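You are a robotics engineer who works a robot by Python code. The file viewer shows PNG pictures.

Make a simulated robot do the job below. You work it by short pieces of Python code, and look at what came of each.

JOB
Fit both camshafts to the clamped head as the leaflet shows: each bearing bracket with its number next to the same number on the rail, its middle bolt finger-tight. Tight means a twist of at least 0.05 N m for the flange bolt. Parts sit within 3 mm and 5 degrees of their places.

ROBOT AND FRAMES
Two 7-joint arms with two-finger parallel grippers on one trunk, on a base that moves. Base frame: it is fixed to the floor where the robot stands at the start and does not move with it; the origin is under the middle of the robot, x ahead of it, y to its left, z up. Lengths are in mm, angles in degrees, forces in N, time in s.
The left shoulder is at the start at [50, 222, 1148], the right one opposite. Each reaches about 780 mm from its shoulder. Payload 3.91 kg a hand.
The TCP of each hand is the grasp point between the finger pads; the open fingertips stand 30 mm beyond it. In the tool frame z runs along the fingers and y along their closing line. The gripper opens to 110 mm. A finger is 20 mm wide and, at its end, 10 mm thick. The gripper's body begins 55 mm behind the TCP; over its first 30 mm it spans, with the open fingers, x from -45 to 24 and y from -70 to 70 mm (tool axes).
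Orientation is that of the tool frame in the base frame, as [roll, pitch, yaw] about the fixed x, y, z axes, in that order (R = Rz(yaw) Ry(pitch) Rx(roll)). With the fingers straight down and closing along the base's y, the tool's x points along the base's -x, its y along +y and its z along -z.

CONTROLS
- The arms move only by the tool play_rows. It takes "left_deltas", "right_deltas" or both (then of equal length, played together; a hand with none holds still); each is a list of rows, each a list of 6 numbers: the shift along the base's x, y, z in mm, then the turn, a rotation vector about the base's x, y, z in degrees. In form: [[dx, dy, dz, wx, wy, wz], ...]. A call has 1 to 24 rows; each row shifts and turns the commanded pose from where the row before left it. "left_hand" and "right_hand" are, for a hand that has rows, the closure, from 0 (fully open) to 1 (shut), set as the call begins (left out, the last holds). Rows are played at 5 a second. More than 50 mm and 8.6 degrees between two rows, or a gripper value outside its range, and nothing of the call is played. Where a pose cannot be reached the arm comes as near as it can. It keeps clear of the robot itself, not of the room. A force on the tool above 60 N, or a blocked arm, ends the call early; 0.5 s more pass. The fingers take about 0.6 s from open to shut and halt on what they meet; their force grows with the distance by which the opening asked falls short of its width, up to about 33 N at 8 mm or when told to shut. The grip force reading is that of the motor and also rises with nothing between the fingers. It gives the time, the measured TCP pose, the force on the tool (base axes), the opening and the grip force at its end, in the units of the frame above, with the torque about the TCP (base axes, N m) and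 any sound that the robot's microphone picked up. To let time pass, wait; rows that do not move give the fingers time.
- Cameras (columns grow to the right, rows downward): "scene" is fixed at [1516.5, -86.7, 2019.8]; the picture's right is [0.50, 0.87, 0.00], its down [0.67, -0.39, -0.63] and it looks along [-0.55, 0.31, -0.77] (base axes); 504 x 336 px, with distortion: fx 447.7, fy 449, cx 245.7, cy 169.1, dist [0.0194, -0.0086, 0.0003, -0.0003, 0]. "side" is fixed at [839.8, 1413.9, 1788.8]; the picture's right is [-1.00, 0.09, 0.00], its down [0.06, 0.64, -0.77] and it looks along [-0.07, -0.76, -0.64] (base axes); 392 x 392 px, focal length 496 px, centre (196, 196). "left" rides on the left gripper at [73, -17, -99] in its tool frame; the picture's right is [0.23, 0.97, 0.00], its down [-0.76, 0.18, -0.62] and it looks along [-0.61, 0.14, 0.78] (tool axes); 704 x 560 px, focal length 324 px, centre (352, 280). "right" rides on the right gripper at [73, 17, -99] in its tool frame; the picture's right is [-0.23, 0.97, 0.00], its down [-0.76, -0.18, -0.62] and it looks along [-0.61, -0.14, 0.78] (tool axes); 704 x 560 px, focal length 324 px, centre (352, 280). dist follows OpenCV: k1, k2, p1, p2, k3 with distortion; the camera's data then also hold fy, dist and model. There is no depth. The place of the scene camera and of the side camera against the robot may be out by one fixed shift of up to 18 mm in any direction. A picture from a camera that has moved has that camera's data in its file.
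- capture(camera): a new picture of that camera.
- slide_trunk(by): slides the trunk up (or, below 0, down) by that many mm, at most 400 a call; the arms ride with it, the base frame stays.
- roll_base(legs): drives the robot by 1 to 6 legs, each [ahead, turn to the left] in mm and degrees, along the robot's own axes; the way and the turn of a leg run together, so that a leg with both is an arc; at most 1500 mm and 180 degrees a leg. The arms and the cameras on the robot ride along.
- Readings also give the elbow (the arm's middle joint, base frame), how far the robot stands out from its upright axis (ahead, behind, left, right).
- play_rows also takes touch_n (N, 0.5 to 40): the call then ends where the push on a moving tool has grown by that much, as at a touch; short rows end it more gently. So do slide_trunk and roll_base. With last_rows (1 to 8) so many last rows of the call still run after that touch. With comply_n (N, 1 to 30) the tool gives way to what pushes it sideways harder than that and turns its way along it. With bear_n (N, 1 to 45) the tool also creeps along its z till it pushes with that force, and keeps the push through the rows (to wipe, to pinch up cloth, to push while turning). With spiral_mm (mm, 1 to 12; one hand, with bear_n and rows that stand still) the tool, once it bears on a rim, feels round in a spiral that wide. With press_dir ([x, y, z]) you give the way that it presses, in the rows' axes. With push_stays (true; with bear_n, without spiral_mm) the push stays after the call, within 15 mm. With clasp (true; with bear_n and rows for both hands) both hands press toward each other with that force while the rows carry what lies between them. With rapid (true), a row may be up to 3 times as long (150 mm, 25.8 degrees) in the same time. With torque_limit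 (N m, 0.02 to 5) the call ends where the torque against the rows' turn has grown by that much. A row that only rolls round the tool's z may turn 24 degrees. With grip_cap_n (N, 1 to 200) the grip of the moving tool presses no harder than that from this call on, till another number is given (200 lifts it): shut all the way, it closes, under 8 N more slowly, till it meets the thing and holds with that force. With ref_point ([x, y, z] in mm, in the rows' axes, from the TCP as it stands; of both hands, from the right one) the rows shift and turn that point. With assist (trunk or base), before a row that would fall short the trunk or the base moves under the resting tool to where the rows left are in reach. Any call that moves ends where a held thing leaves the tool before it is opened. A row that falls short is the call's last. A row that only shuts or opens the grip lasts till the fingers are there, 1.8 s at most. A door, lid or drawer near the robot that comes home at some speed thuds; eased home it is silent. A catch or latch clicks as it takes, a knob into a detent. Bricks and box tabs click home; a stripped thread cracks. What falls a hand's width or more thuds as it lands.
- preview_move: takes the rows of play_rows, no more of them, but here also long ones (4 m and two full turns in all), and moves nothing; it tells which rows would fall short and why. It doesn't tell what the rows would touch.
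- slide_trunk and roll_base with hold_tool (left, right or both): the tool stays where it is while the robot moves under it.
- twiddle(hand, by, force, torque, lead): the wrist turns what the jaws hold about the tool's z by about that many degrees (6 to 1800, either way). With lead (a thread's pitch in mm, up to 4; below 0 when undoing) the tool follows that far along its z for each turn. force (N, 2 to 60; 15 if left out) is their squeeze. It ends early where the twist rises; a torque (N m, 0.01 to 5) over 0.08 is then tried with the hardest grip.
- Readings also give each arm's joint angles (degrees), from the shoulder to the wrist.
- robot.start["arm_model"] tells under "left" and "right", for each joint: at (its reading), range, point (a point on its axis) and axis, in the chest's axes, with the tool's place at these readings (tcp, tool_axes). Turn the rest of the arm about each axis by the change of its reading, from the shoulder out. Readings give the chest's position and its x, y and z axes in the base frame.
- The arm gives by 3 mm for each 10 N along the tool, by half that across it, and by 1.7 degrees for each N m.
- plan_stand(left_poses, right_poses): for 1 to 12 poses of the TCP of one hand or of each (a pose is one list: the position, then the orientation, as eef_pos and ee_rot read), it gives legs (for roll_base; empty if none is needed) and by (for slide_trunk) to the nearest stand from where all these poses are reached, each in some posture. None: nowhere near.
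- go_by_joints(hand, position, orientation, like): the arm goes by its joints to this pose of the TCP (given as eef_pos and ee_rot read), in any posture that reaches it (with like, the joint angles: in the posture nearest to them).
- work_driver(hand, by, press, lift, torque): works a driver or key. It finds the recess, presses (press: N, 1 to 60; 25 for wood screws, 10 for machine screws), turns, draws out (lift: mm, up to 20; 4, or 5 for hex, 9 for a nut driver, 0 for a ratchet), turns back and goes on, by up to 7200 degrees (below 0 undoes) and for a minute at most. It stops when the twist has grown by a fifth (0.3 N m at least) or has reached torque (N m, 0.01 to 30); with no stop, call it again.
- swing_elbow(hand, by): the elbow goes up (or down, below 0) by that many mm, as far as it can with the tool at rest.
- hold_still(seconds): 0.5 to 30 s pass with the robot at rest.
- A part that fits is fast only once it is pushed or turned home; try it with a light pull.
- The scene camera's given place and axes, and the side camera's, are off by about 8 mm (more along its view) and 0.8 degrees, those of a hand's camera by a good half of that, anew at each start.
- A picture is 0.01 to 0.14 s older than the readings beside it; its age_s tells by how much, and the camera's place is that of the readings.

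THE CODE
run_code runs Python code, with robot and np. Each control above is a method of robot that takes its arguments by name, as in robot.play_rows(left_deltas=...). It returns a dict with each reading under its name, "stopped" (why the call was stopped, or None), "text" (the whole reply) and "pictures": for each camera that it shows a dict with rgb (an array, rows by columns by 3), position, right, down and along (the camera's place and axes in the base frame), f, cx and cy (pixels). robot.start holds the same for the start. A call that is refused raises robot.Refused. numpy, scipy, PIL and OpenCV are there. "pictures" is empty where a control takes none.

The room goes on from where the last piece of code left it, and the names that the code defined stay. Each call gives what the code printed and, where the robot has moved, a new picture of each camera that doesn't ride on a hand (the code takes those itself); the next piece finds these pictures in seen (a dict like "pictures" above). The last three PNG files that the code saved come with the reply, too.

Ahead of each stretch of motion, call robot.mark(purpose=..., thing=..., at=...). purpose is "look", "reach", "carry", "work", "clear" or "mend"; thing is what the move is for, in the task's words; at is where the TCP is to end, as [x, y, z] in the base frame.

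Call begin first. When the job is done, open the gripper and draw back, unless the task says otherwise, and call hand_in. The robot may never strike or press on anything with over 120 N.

Request:
begin()

```text
The code runs in /workdir/runs/start0.
t: 0.0
left_eef_pos: [328.0, 299.9, 1169.2]
left_ee_rot: [-180.0, -0.1, 180.0]
left_contact_force: [-0.4, -0.2, 0.0]
left_ft_torque: [0.0, -0.02, 0.01]
left_opening: 109.9
left_gripper_force: 0.0
left_joint angles: [-6.6, 126.0, 30.9, 112.6, 131.4, -93.7, 36.3]
left_elbow: [85.8, 455.9, 1329.0]
right_eef_pos: [403.4, -32.6, 1182.0]
right_ee_rot: [-179.9, 0.0, -180.0]
right_contact_force: [-0.3, -0.8, -0.1]
right_ft_torque: [0.03, 0.01, -0.01]
right_opening: 109.9
right_gripper_force: 0.0
right_joint angles: [108.5, 15.0, -70.8, 85.2, -72.6, 114.4, -103.0]
right_elbow: [321.9, -282.3, 1248.0]
trunk travel left (down, up): [-390.0, 92.0]
robot x, y, heading: [1.3, -1.4, -0.1]
stands out: [447.0, 293.0, 532.0, 348.0]
chest position: [-0.2, -1.2, 1149.4]
chest axes: [[1.0, 0.0, 0.0], [0.0, 1.0, 0.0], [0.0, 0.0, 1.0]]
at 0 s; pictures: scene, side
```

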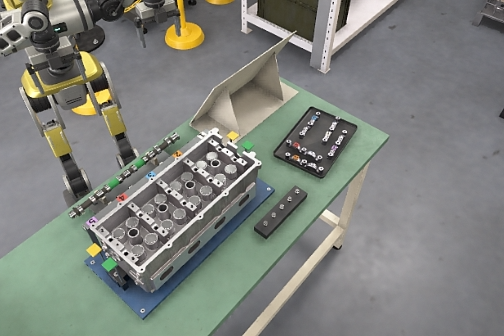

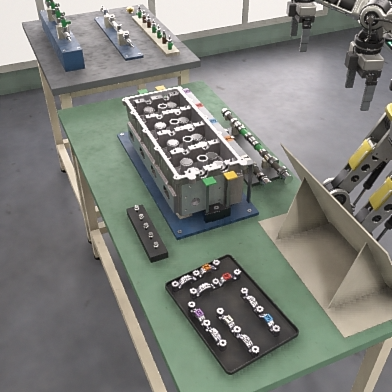

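```python
from PIL import Image
import cv2, json
print(robot.start.keys())
print(robot.start['arm_model'])
P={}
for c in ['scene','side','left','right']:
    r=robot.capture(camera=c)
    p=r['pictures'][c]; P[c]=p
    print(c,{k:v for k,v in p.items() if k!='rgb'})
def save(p,name,s=1,crop=None):
    im=p['rgb'] if isinstance(p,dict) else p
    if crop: im=im[crop[1]:crop[3],crop[0]:crop[2]]
    im=cv2.resize(np.ascontiguousarray(im),None,fx=s,fy=s,interpolation=cv2.INTER_CUBIC)
    Image.fromarray(im).save(name)
save(P['scene'],'scene.png',3)
save(P['left'],'left.png',1.5)
save(P['right'],'right.png',1.5)
```

```text
dict_keys(['stopped', 'text', 't', 'left_eef_pos', 'left_ee_rot', 'left_contact_force', 'left_ft_torque', 'left_opening', 'left_gripper_force', 'left_joint angles', 'left_elbow', 'right_eef_pos', 'right_ee_rot', 'right_contact_force', 'right_ft_torque', 'right_opening', 'right_gripper_force', 'right_joint angles', 'right_elbow', 'trunk travel left (down, up)', 'robot x, y, heading', 'stands out', 'chest position', 'chest axes', 'pictures', 'arm_model'])
{'left': {'at': [-6.64, 126.01, 30.93, 112.62, 131.38, -93.71, 36.27], 'range': [[-66.0, 170.0], [-23.0, 147.0], [-147.0, 147.0], [2.0, 144.0], [-164.0, 164.0], [-115.0, 115.0], [-172.0, 172.0]], 'point': [[50.0, 157.8, 0.0], [50.0, 222.2, 0.0], [56.1, 294.5, 52.1], [88.2, 456.9, 180.1], [170.6, 415.2, 199.3], [328.2, 299.6, 212.0], [328.2, 299.6, 157.0]], 'axis': [[0.0, -1.0, 0.0], [0.9933, 0.0, -0.1156], [-0.068, -0.8089, -0.584], [0.4303, 0.5044, -0.7486], [-0.8047, 0.5901, -0.065], [-0.5913, -0.8064, -0.0002], [-0.0003, 0.0, 1.0]], 'slides': [False, False, False, False, False, False, False], 'tcp': [328.2, 299.6, 22.0], 'tool_axes': [[-1.0, -0.0003, -0.0003], [-0.0003, 1.0, 0.0], [0.0003, 0.0, -1.0]]},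 'right': {'at': [108.51, 15.04, -70.82, 85.2, -72.56, 114.41, -102.99], 'range': [[-66.0, 170.0], [-23.0, 147.0], [-147.0, 147.0], [2.0, 144.0], [-164.0, 164.0], [-115.0, 115.0], [-172.0, 172.0]], 'point': [[50.0, -157.8, 0.0], [50.0, -222.2, 0.0], [131.8, -245.4, 27.4], [325.1, -281.2, 99.0], [362.0, -206.1, 142.6], [402.0, -32.4, 223.6], [402.0, -32.4, 168.6]], 'axis': [[0.0, -1.0, 0.0], [0.3174, 0.0, -0.9483], [0.9158, -0.2595, 0.3065], [-0.3806, -0.3172, 0.8686], [0.2043, 0.8873, 0.4136], [-0.9745, 0.2244, 0.0], [0.0001, 0.0003, -1.0]], 'slides': [False, False, False, False, False, False, False], 'tcp': [402.0, -32.3, 33.6], 'tool_axes': [[-1.0, -0.0004, -0.0001], [-0.0004, 1.0, 0.0003], [0.0001, 0.0003, -1.0]]}}
scene {'position': array([1516.5,  -86.7, 2019.8]), 'right': array([0.4982, 0.8671, 0.    ]), 'down': array([ 0.6719, -0.3861, -0.6321]), 'along': array([-0.548 ,  0.3149, -0.7749]), 'f': 447.7, 'cx': 245.7, 'cy': 169.1, 'fy': 449.0, 'dist': array([ 0.0194, -0.0086,  0.0003, -0.0003,  0.    ]), 'model': 'radial', 'age_s': 0.066}
side {'position': array([ 839.8, 1413.9, 1788.8]), 'right': array([-0.9963,  0.0858,  0.    ]), 'down': array([ 0.0551,  0.6395, -0.7668]), 'along': array([-0.0658, -0.764 , -0.6418]), 'f': 496.2, 'cx': 196.0, 'cy': 196.0, 'age_s': 0.063}
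left {'position': array([ 254.9,  283.3, 1269.6]), 'right': array([-2.268e-01,  9.740e-01, -4.000e-04]), 'down': array([0.7614, 0.1776, 0.6236]), 'along': array([ 0.6073,  0.1411, -0.7819]), 'f': 323.5, 'cx': 352.0, 'cy': 280.0, 'age_s': 0.068}
right {'position': array([ 328.1,  -14.7, 1279.2]), 'right': array([ 2.266e-01,  9.739e-01, -6.000e-04]), 'down': array([ 0.7613, -0.1767,  0.6238]), 'along': array([ 0.6076, -0.1419, -0.7815]), 'f': 323.5, 'cx': 352.0, 'cy': 280.0, 'age_s': 0.089}
at 0 s; pictures: scene.png, left.png, right.png
```

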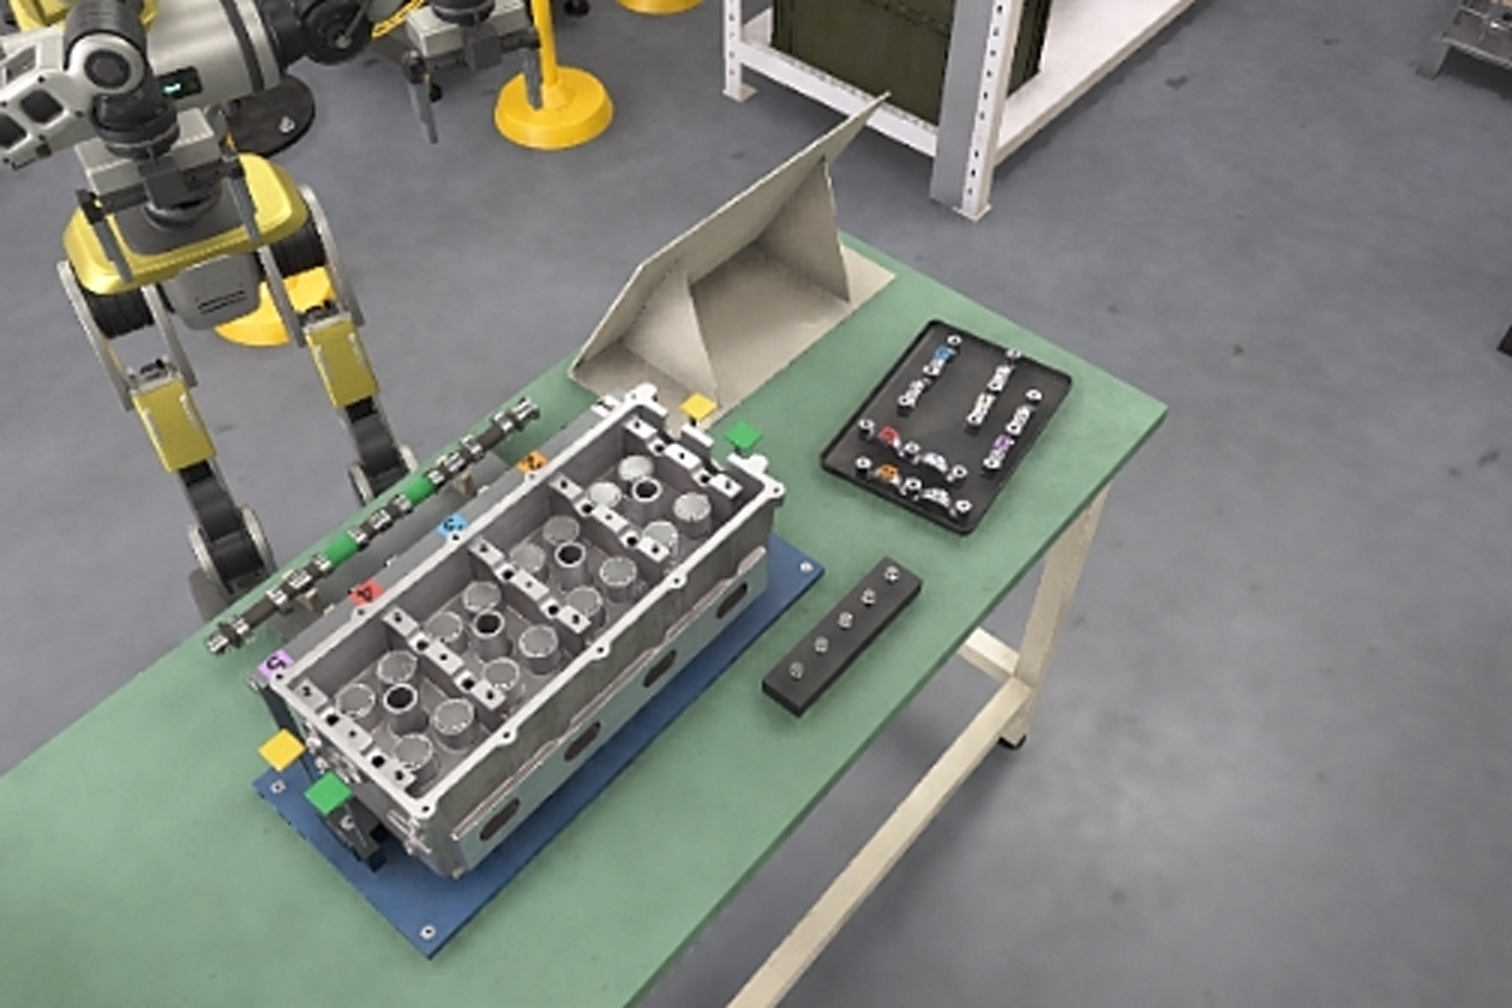

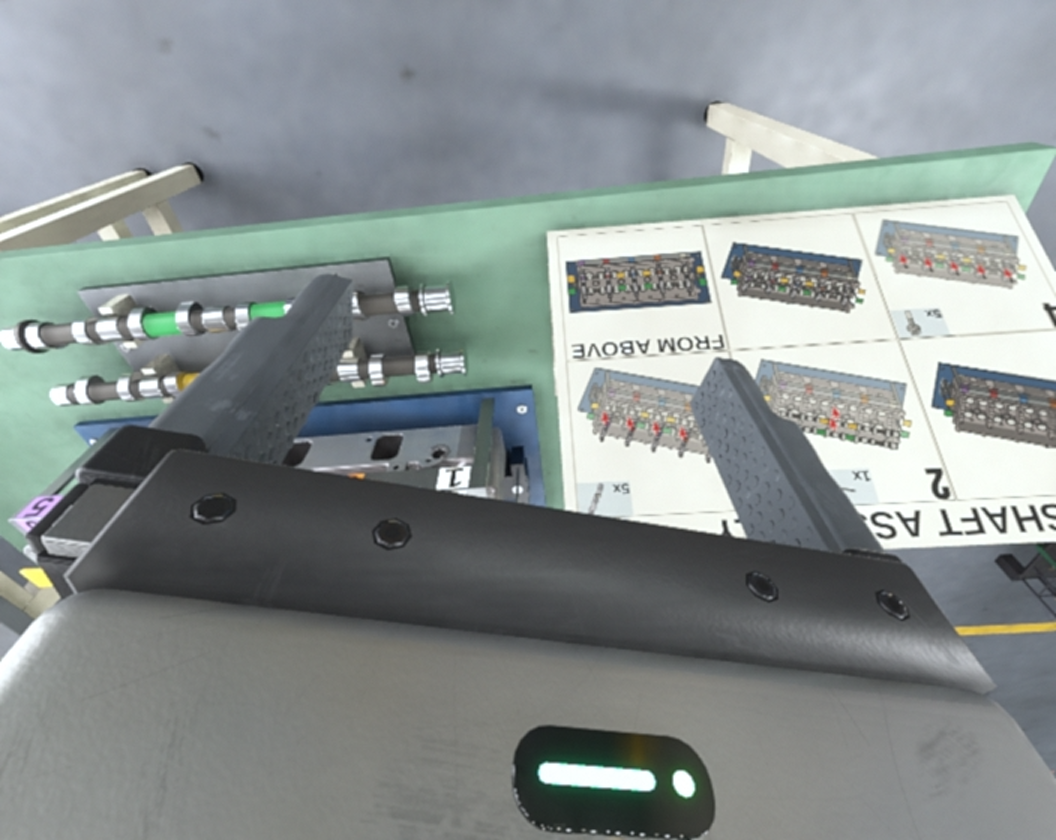

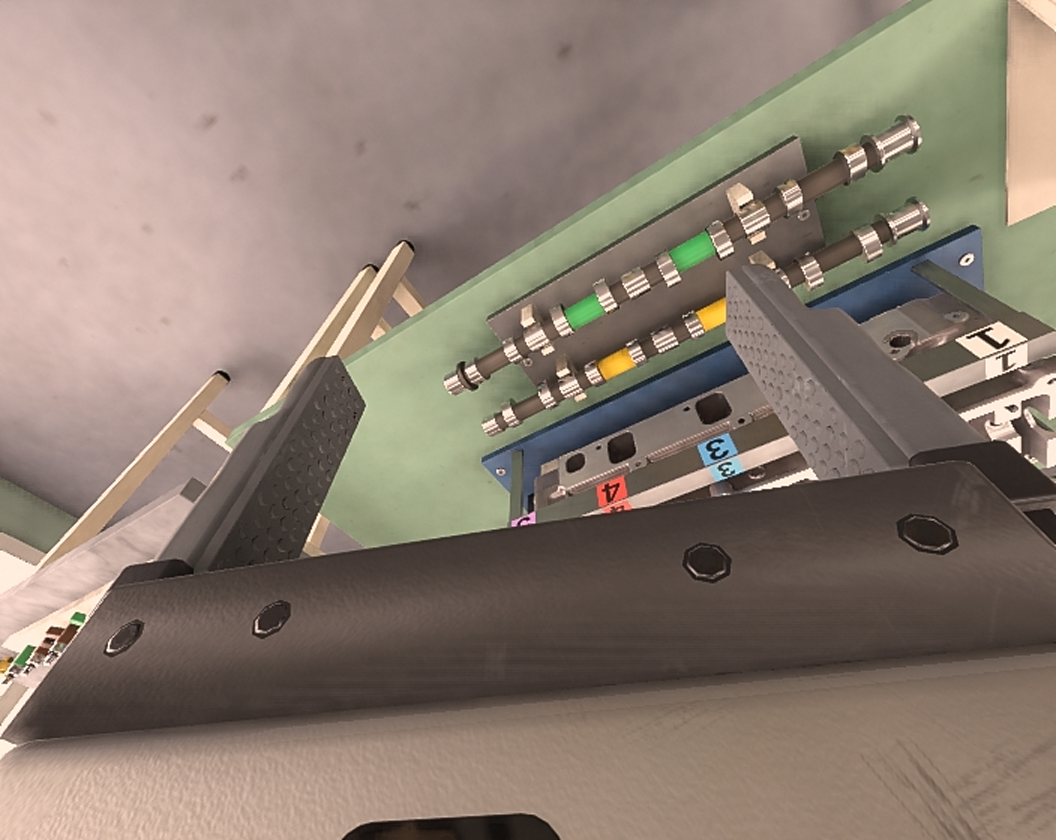

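```python
im=P['left']['rgb'][110:380,350:704][::-1,::-1]
save(im,'a.png',4)
save(P['side'],'side.png',3.5)
save(P['scene'],'b.png',7,crop=(240,90,380,250))
```

```text
at 0 s; pictures: a.png, side.png, b.png
```

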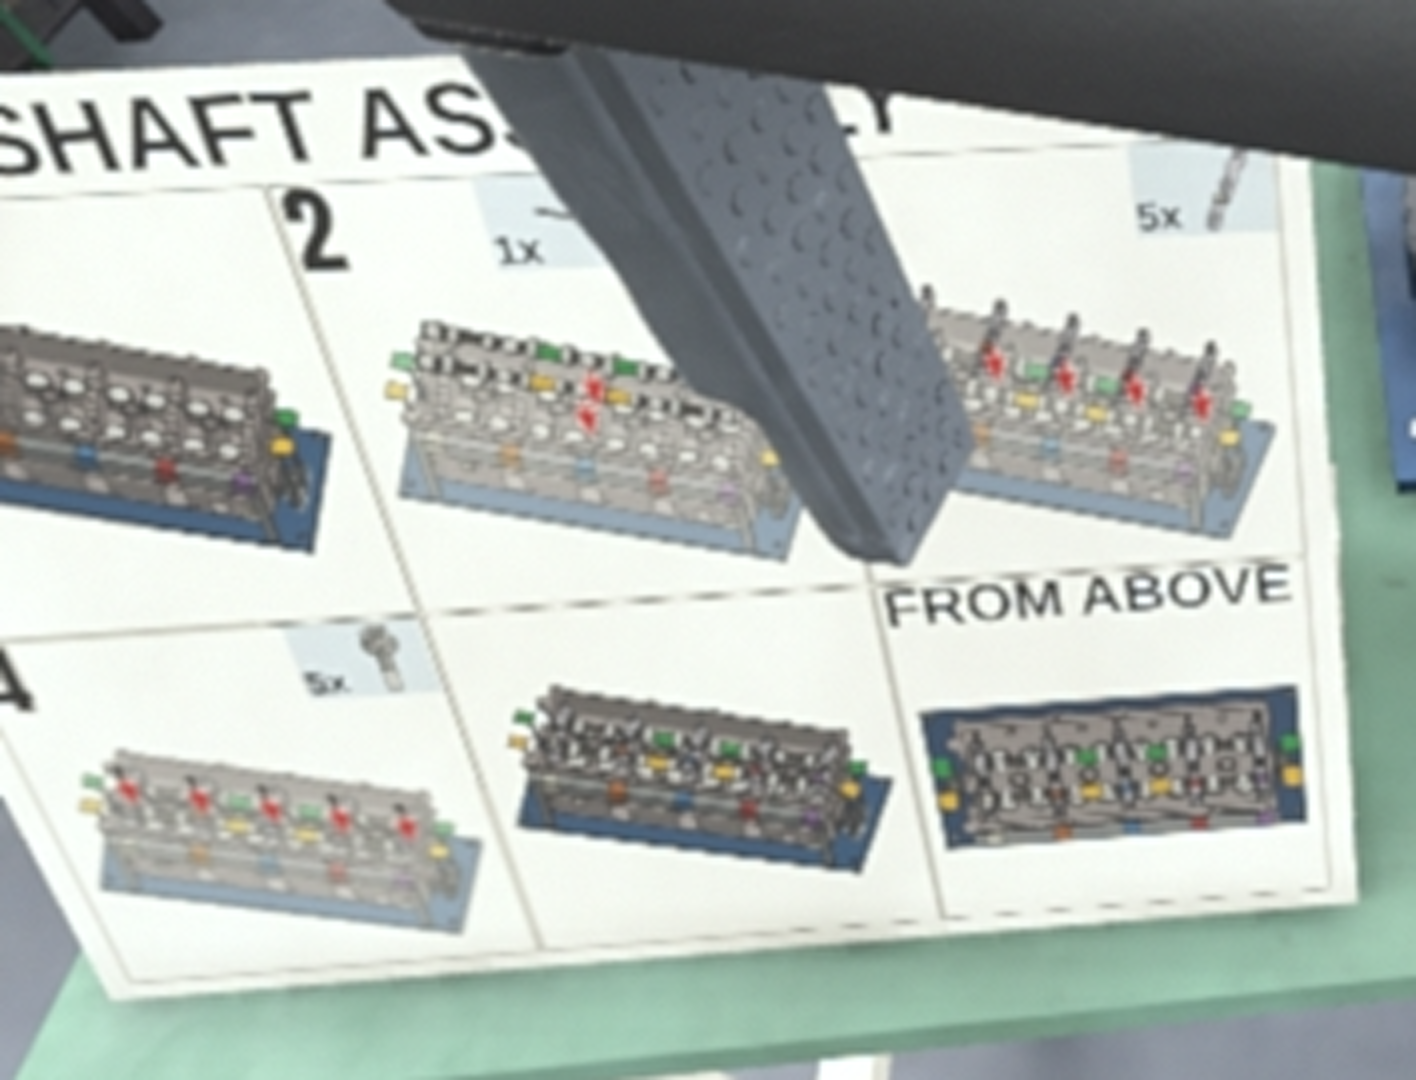

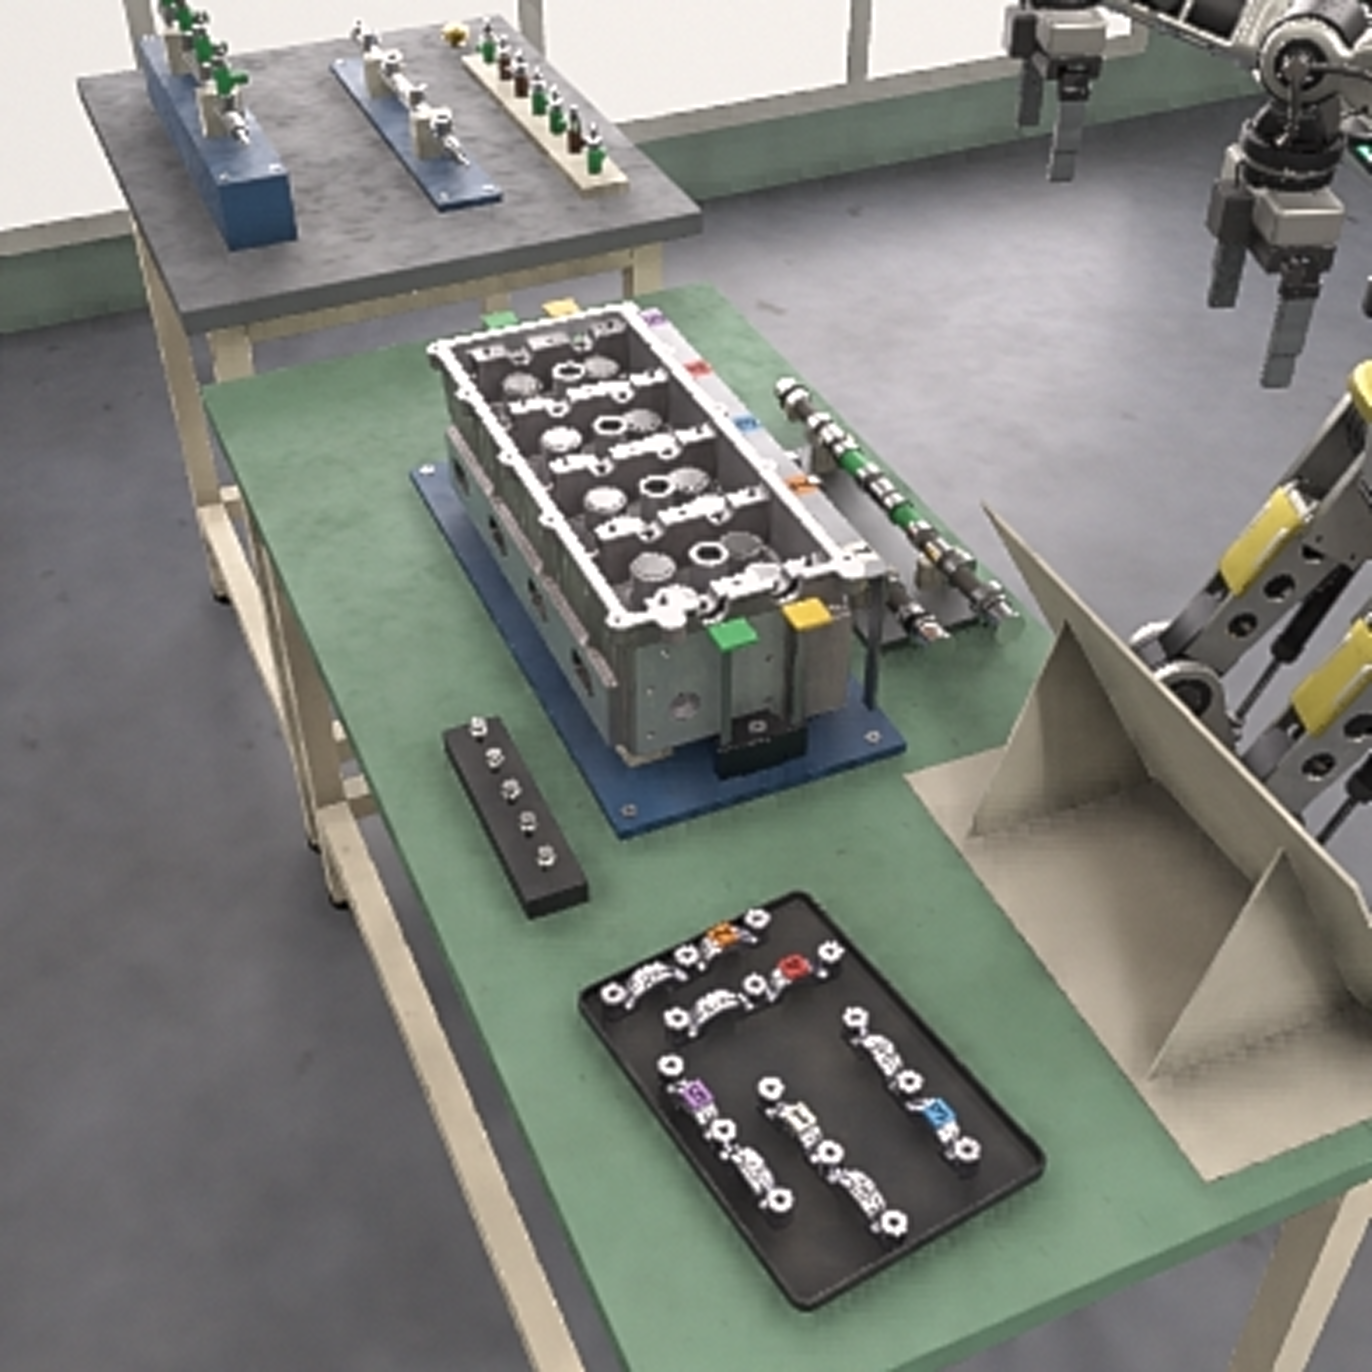

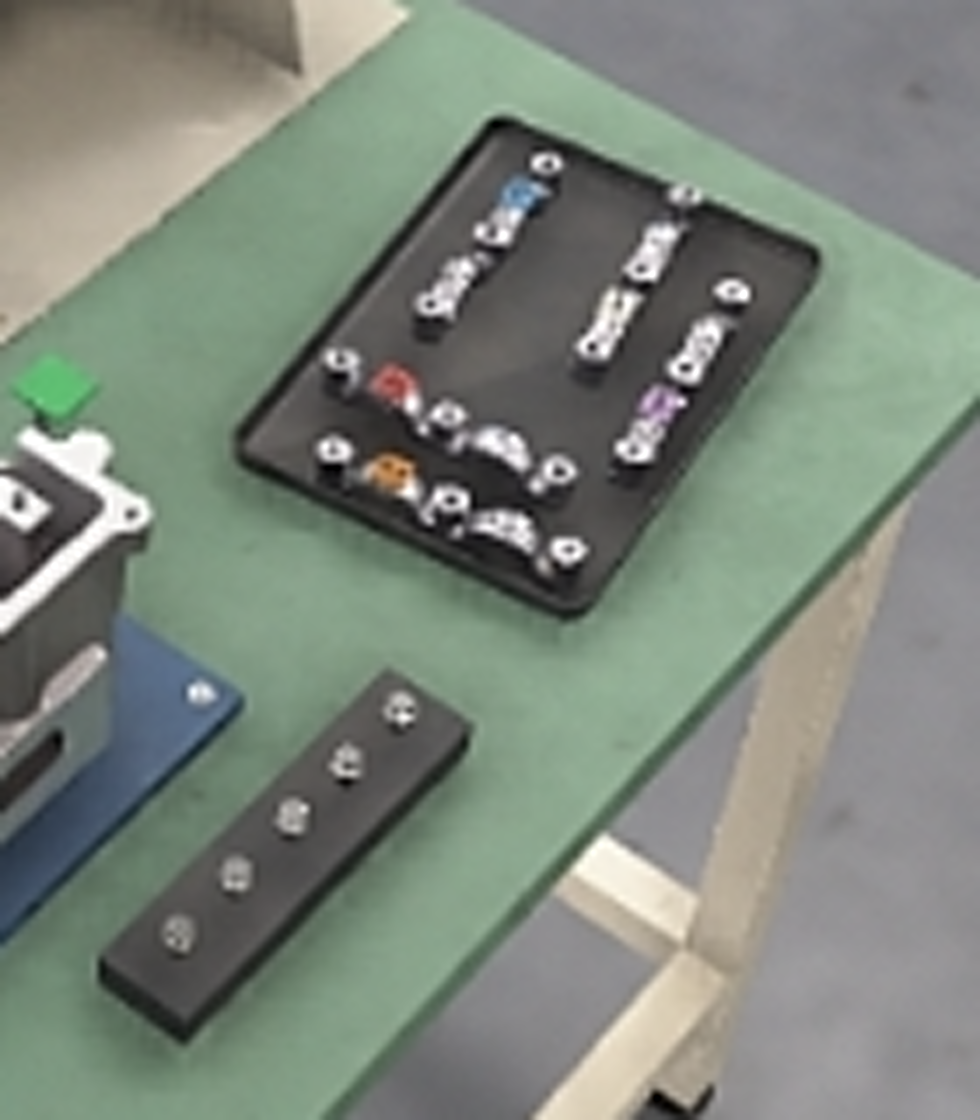

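```python
from scipy.spatial.transform import Rotation as Rot
from scipy.optimize import least_squares
np.set_printoptions(precision=2,suppress=True,linewidth=150)
def camR(p):
    M=np.array([p['right'],p['down'],p['along']],float)
    U,S,Vt=np.linalg.svd(M); return U@Vt
def proj(p,X):
    X=np.atleast_2d(np.array(X,float))
    c=(X-p['position'])@camR(p).T
    x=c[:,0]/c[:,2]; y=c[:,1]/c[:,2]
    if 'dist' in p and p['dist'] is not None:
        k1,k2,p1,p2,k3=p['dist']; r2=x*x+y*y; s=1+k1*r2+k2*r2*r2+k3*r2**3
        x,y=x*s+2*p1*x*y+p2*(r2+2*x*x), y*s+p1*(r2+2*y*y)+2*p2*x*y
    return np.stack([p['f']*x+p['cx'],p.get('fy',p['f'])*y+p['cy']],1)
def ray(p,uv):
    x=(uv[0]-p['cx'])/p['f']; y=(uv[1]-p['cy'])/p.get('fy',p['f'])
    if 'dist' in p and p['dist'] is not None:
        x,y=cv2.undistortPoints(np.array([[[x,y]]],float),np.eye(3),np.array(p['dist'],float))[0,0]
    d=camR(p).T@np.array([x,y,1.]); return np.array(p['position'],float),d/np.linalg.norm(d)
def onz(p,uv,z):
    o,d=ray(p,uv); return o+d*(z-o[2])/d[2]
def tri(obs):
    A=np.zeros((3,3));b=np.zeros(3)
    for p,uv in obs:
        o,d=ray(p,uv); M=np.eye(3)-np.outer(d,d); A+=M;b+=M@o
    X=np.linalg.solve(A,b)
    return X,[np.round(proj(p,X)[0]-uv,1) for p,uv in obs]
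S={'scene':3,'side':3.5,'left':1.5,'right':1.5}
pts={
'gtag+':dict(scene=(742,436),side=(733,633)),
'ytag+':dict(scene=(698,407),side=(807,613)),
'gtag-':dict(scene=(327,794),side=(499,320)),
'ytag-':dict(scene=(281,750),side=(560,307)),
'b1':dict(scene=(891,573),side=(546,856)),
'b2':dict(scene=(868,597),side=(528,822)),
'b3':dict(scene=(845,620),side=(511,790)),
'b4':dict(scene=(821,645),side=(494,758)),
'b5':dict(scene=(796,670),side=(478,727)),
's++':dict(scene=(806,567),side=(628,810)),
's+-':dict(scene=(428,932),side=(427,469)),
's-+':dict(side=(873,736),left=(521,409),right=(966,260)),
's--':dict(scene=(277,787),right=(501,471),left=(93,441)),
'n3':dict(scene=(452,525),side=(746,423),right=(717,449)),
'n4':dict(scene=(366,593),side=(697,368),right=(611,491)),
'n2':dict(scene=(532,463),side=(801,484)),
'n5':dict(scene=(274,664),side=(653,318),left=(40,510)),
'n1':dict(left=(455,477),right=(990,340)),
'g1':dict(scene=(417,489),side=(906,516),right=(692,250)),
'g2':dict(scene=(340,549),side=(853,461),right=(585,311),left=(161,324)),
'blue':dict(scene=(942,354),side=(937,1112)),
'red':dict(scene=(888,434),side=(793,966)),
'orange':dict(scene=(887,472),side=(722,934)),
'purple':dict(scene=(1003,444),side=(696,1094)),
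'white':dict(scene=(985,404),side=(799,1116)),
'stand_top-':dict(scene=(641,265),side=(985,503)),
'tablecorner':dict(scene=(430,958),side=(411,467)),
}
for k,v in pts.items():
    X,e=tri([(P[c],np.array(uv)/S[c]) for c,uv in v.items()])
    print(k,X,e)
```

```text
gtag+ [710.31 387.76 981.6 ] [array([1.5, 1.7]), array([ 2.1, -1.6])]
ytag+ [651.37 367.79 981.59] [array([1.4, 1.7]), array([ 2. , -1.7])]
gtag- [ 885.84 -120.43  980.89] [array([1.4, 1.6]), array([ 1.2, -1. ])]
ytag- [ 826.11 -141.11  981.48] [array([1.4, 1.6]), array([ 1.2, -1. ])]
b1 [860.35 486.44 854.35] [array([1.5, 1.3]), array([ 2. , -1.3])]
b2 [873.54 448.   853.42] [array([1.4, 1.2]), array([ 1.9, -1.2])]
b3 [886.19 410.92 853.4 ] [array([1.4, 1.3]), array([ 1.9, -1.2])]
b4 [899.68 372.52 853.36] [array([1.4, 1.2]), array([ 1.7, -1.1])]
b5 [912.72 334.18 853.78] [array([1.4, 1.2]), array([ 1.7, -1. ])]
s++ [795.19 420.14 833.32] [array([1.4, 1.3]), array([ 1.8, -1.3])]
s+- [969.8  -91.93 831.39] [array([1., 1.]), array([ 0.9, -0.6])]
s-+ [587.9  350.25 826.04] [array([1.3, 0.9]), array([-1.2,  0.9]), array([-0.6,  1.6])]
s-- [ 756.94 -156.17  822.17] [array([ 4.4, -0.1]), array([-2.5, -0.4]), array([-5.7, -0.2])]
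n3 [656.95  80.74 965.68] [array([0.4, 2.2]), array([4.4, 1.5]), array([-0.2,  9.1])]
n4 [692.17 -20.06 964.4 ] [array([1.1, 1.9]), array([4.2, 1.9]), array([-1.8,  9.2])]
n2 [631.18 183.94 977.26] [array([1.3, 1.6]), array([ 1.6, -1.4])]
n5 [ 729.84 -116.77  962.58] [array([3.2, 2.7]), array([3.1, 3. ]), array([-15.4,   8. ])]
n1 [589.09 290.51 946.83] [array([0. , 0.6]), array([-0.4, -0.7])]
g1 [507.32  85.57 866.68] [array([1.1, 1.4]), array([ 3.3, -0.4]), array([-1.9,  5.8])]
g2 [542.51 -11.98 861.35] [array([2.8, 1.2]), array([2.9, 1.1]), array([-1.5,  3.2]), array([-7.6,  1. ])]
blue [609.61 733.4  845.91] [array([1.4, 1.5]), array([ 2.7, -2. ])]
red [687.09 600.96 845.72] [array([1.5, 1.5]), array([ 2.5, -1.8])]
orange [734.83 567.07 845.84] [array([1.5, 1.4]), array([ 2.3, -1.6])]
purple [766.9  707.85 847.61] [array([1.4, 1.2]), array([ 2.3, -1.5])]
white [701.89 729.54 845.01] [array([1.2, 1.1]), array([ 2. , -1.4])]
stand_top- [ 524.54  371.39 1078.65] [array([1.4, 2. ]), array([ 2.1, -2.1])]
tablecorner [ 988.69 -100.08  827.84] [array([0.3, 0.3]), array([ 0.3, -0.2])]
at 0 s; pictures: none, as the robot has not moved
```

```python
th=np.radians(19.0)
V=np.array([np.cos(th),np.sin(th),0]); U=np.array([-np.sin(th),np.cos(th),0]); Z=np.array([0,0,1.])
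def vu(X): X=np.array(X); return np.array([X@V,X@U,X[2]])
def W(v,u,z): return v*V+u*U+z*Z
for k,v in pts.items():
    X,e=tri([(P[c],np.array(uv)/S[c]) for c,uv in v.items() if c in('scene','side')]) if ('scene' in v and 'side' in v) else (None,None)
    if X is not None: print(k,vu(X))
for c,uv in [('scene',(1167,407)),('scene',(843,235)),('scene',(0,778)),('scene',(630,1000)),('side',(205,387)),('side',(715,283)),('left',(0,258)),('left',(1052,150)),('right',(915,0)),('right',(228,440)),('scene',(568,372)),('scene',(895,275)),('side',(905,777)),('side',(1207,1180))]:
    print(c,uv,vu(onz(P[c],np.array(uv)/S[c],820)))
print('stand top far',vu(onz(P['scene'],np.array((888,93))/3,1079)))
for c,uv in [('left',(712,112)),('left',(192,173)),('left',(140,175)),('right',(405,247)),('right',(370,268)),('right',(221,377)),('scene',(1012,742)),('side',(340,905)),('side',(220,598))]:
    print('foot',c,uv,vu(onz(P[c],np.array(uv)/S[c],0)))
def pose(v,u,z,yaw): return list(W(v,u,z))+[180,0,180+19+yaw]
for name,l in [('bolt',[pose(971,100,860,0)]),('head',[pose(766,-130,1000,0)]),('tray',[pose(880,400,860,0)]),('both',[pose(971,100,860,0),pose(766,-130,1000,0)]),('all',[pose(971,100,860,0),pose(766,-330,1000,0),pose(950,400,860,0)])]:
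    try:
        r=robot.plan_stand(left_poses=l); print(name,r['text'])
    except Exception as e: print(name,e)
```

```text
gtag+ [797.86 135.38 981.6 ]
ytag+ [735.62 135.69 981.59]
gtag- [ 798.37 -402.27  980.89]
ytag- [ 735.17 -402.37  981.48]
b1 [971.85 179.84 854.35]
b2 [971.8  139.2  853.42]
b3 [971.69 100.02 853.4 ]
b4 [971.95  59.32 853.36]
b5 [971.79  18.82 853.78]
s++ [888.65 138.36 833.32]
s+- [ 887.03 -402.65  831.39]
n3 [ 656.88 -139.4   977.52]
n4 [ 656.82 -247.05  976.88]
n2 [656.67 -31.58 977.26]
n5 [ 656.72 -352.41  977.55]
g1 [512.89 -86.74 871.25]
g2 [ 511.98 -194.27  868.22]
blue [815.17 494.97 845.91]
red [845.31 344.53 845.72]
orange [879.42 296.94 845.84]
purple [955.57 419.6  847.61]
white [901.17 461.28 845.01]
stand_top- [ 616.87  180.39 1078.65]
tablecorner [ 902.24 -416.51  827.84]
scene (1167, 407) [1054.87  627.08  820.  ]
scene (843, 235) [554.33 621.69 820.  ]
scene (0, 778) [ 440.6  -574.47  820.  ]
scene (630, 1000) [1059.98 -323.92  820.  ]
side (205, 387) [1059.42 -673.91  820.  ]
side (715, 283) [ 446.99 -670.57  820.  ]
left (0, 258) [ 446.32 -323.98  820.  ]
left (1052, 150) [452.01 604.68 820.  ]
right (915, 0) [437.02 123.41 820.  ]
right (228, 440) [ 443.45 -651.25  820.  ]
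scene (568, 372) [458.54 186.61 820.  ]
scene (895, 275) [658.05 602.63 820.  ]
side (905, 777) [668.31 184.07 820.  ]
side (1207, 1180) [678.55 598.85 820.  ]
stand top far [ 615.82  605.45 1079.  ]
foot left (712, 112) [511.61 576.89   0.  ]
foot left (192, 173) [ 510.29 -638.14    0.  ]
foot left (140, 175) [ 501.68 -763.93    0.  ]
foot right (405, 247) [ 506.09 -628.84    0.  ]
foot right (370, 268) [ 498.99 -746.45    0.  ]
foot right (221, 377) [  509.44 -1391.82     0.  ]
foot scene (1012, 742) [1010.79  586.19    0.  ]
foot side (340, 905) [1021.82 -650.78    0.  ]
foot side (220, 598) [ 1020.42 -1426.94    -0.  ]
bolt legs: [[0.0, 33.7], [270.4, 0.0], [0.0, -93.7]]
by: -100.0
head legs: [[0.0, -14.0], [309.2, 0.0], [0.0, 14.0]]
by: 0.0
tray legs: [[0.0, 45.0], [318.2, 0.0], [0.0, -45.0]]
by: -100.0
both legs: [[0.0, 33.7], [270.4, 0.0], [0.0, -93.7]]
by: -100.0
all legs: None
by: None
at 0 s; pictures: scene, side
```

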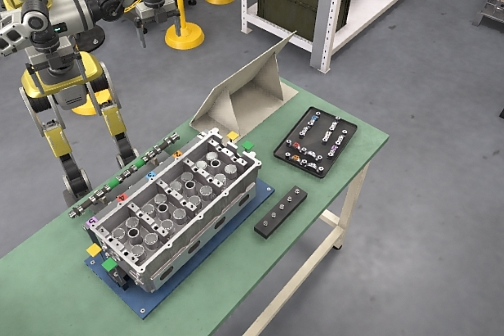

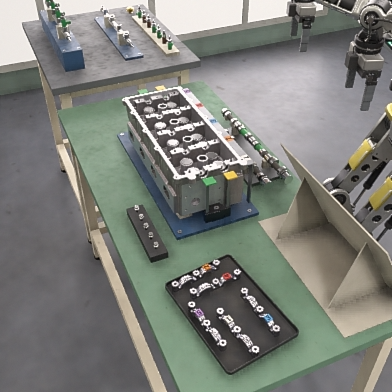

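```python
def ortho(p,z,v0,v1,u0,u1,s=3,grid=20,name=None):
    # columns: u falling to the right ; rows: v falling downward (as seen from the near side)
    us=u1-(np.arange(int((u1-u0)*s))+.5)/s; vs=v1-(np.arange(int((v1-v0)*s))+.5)/s
    uu,vv=np.meshgrid(us,vs)
    X=vv.reshape(-1,1)*V+uu.reshape(-1,1)*U+z*Z
    uv=proj(p,X)-0.5
    im=cv2.remap(np.ascontiguousarray(p['rgb']),uv[:,0].reshape(uu.shape).astype(np.float32),uv[:,1].reshape(uu.shape).astype(np.float32),cv2.INTER_CUBIC)
    if grid:
        for u in np.arange(np.ceil(u0/grid)*grid,u1,grid):
            x=int((u1-u)*s); cv2.line(im,(x,0),(x,8),(255,0,0),1); cv2.putText(im,'%d'%u,(x-14,20),0,0.38,(255,0,0),1)
            for v in np.arange(np.ceil(v0/grid)*grid,v1,grid):
                cv2.circle(im,(x,int((v1-v)*s)),1,(255,0,0),-1)
        for v in np.arange(np.ceil(v0/grid)*grid,v1,grid):
            y=int((v1-v)*s); cv2.putText(im,'%d'%v,(0,y+4),0,0.38,(255,0,0),1)
    if name: Image.fromarray(im).save(name)
    return im
ortho(P['right'],852,460,620,-390,120,3,20,'a.png')
save(P['scene'],'b.png',7,crop=(80,120,275,300))
save(P['side'],'c.png',9,crop=(115,80,300,200))
for c,uv in [('scene',(975,220)),('scene',(738,100)),('scene',(553,120)),('scene',(1190,5)),('scene',(1425,75)),('scene',(1505,350)),('scene',(270,315))]:
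    print('floor',c,uv,vu(onz(P[c],np.array(uv)/S[c],0)))
```

```text
floor scene (975, 220) [ 172.37 1685.92    0.  ]
floor scene (738, 100) [-562.06 1682.13    0.  ]
floor scene (553, 120) [-857.51 1308.98    0.  ]
floor scene (1190, 5) [  89.68 2842.45    0.  ]
floor scene (1425, 75) [ 720.06 2940.5     0.  ]
floor scene (1505, 350) [1272.25 2068.26    0.  ]
floor scene (270, 315) [-804.68  401.16    0.  ]
at 0 s; pictures: a.png, b.png, c.png
```

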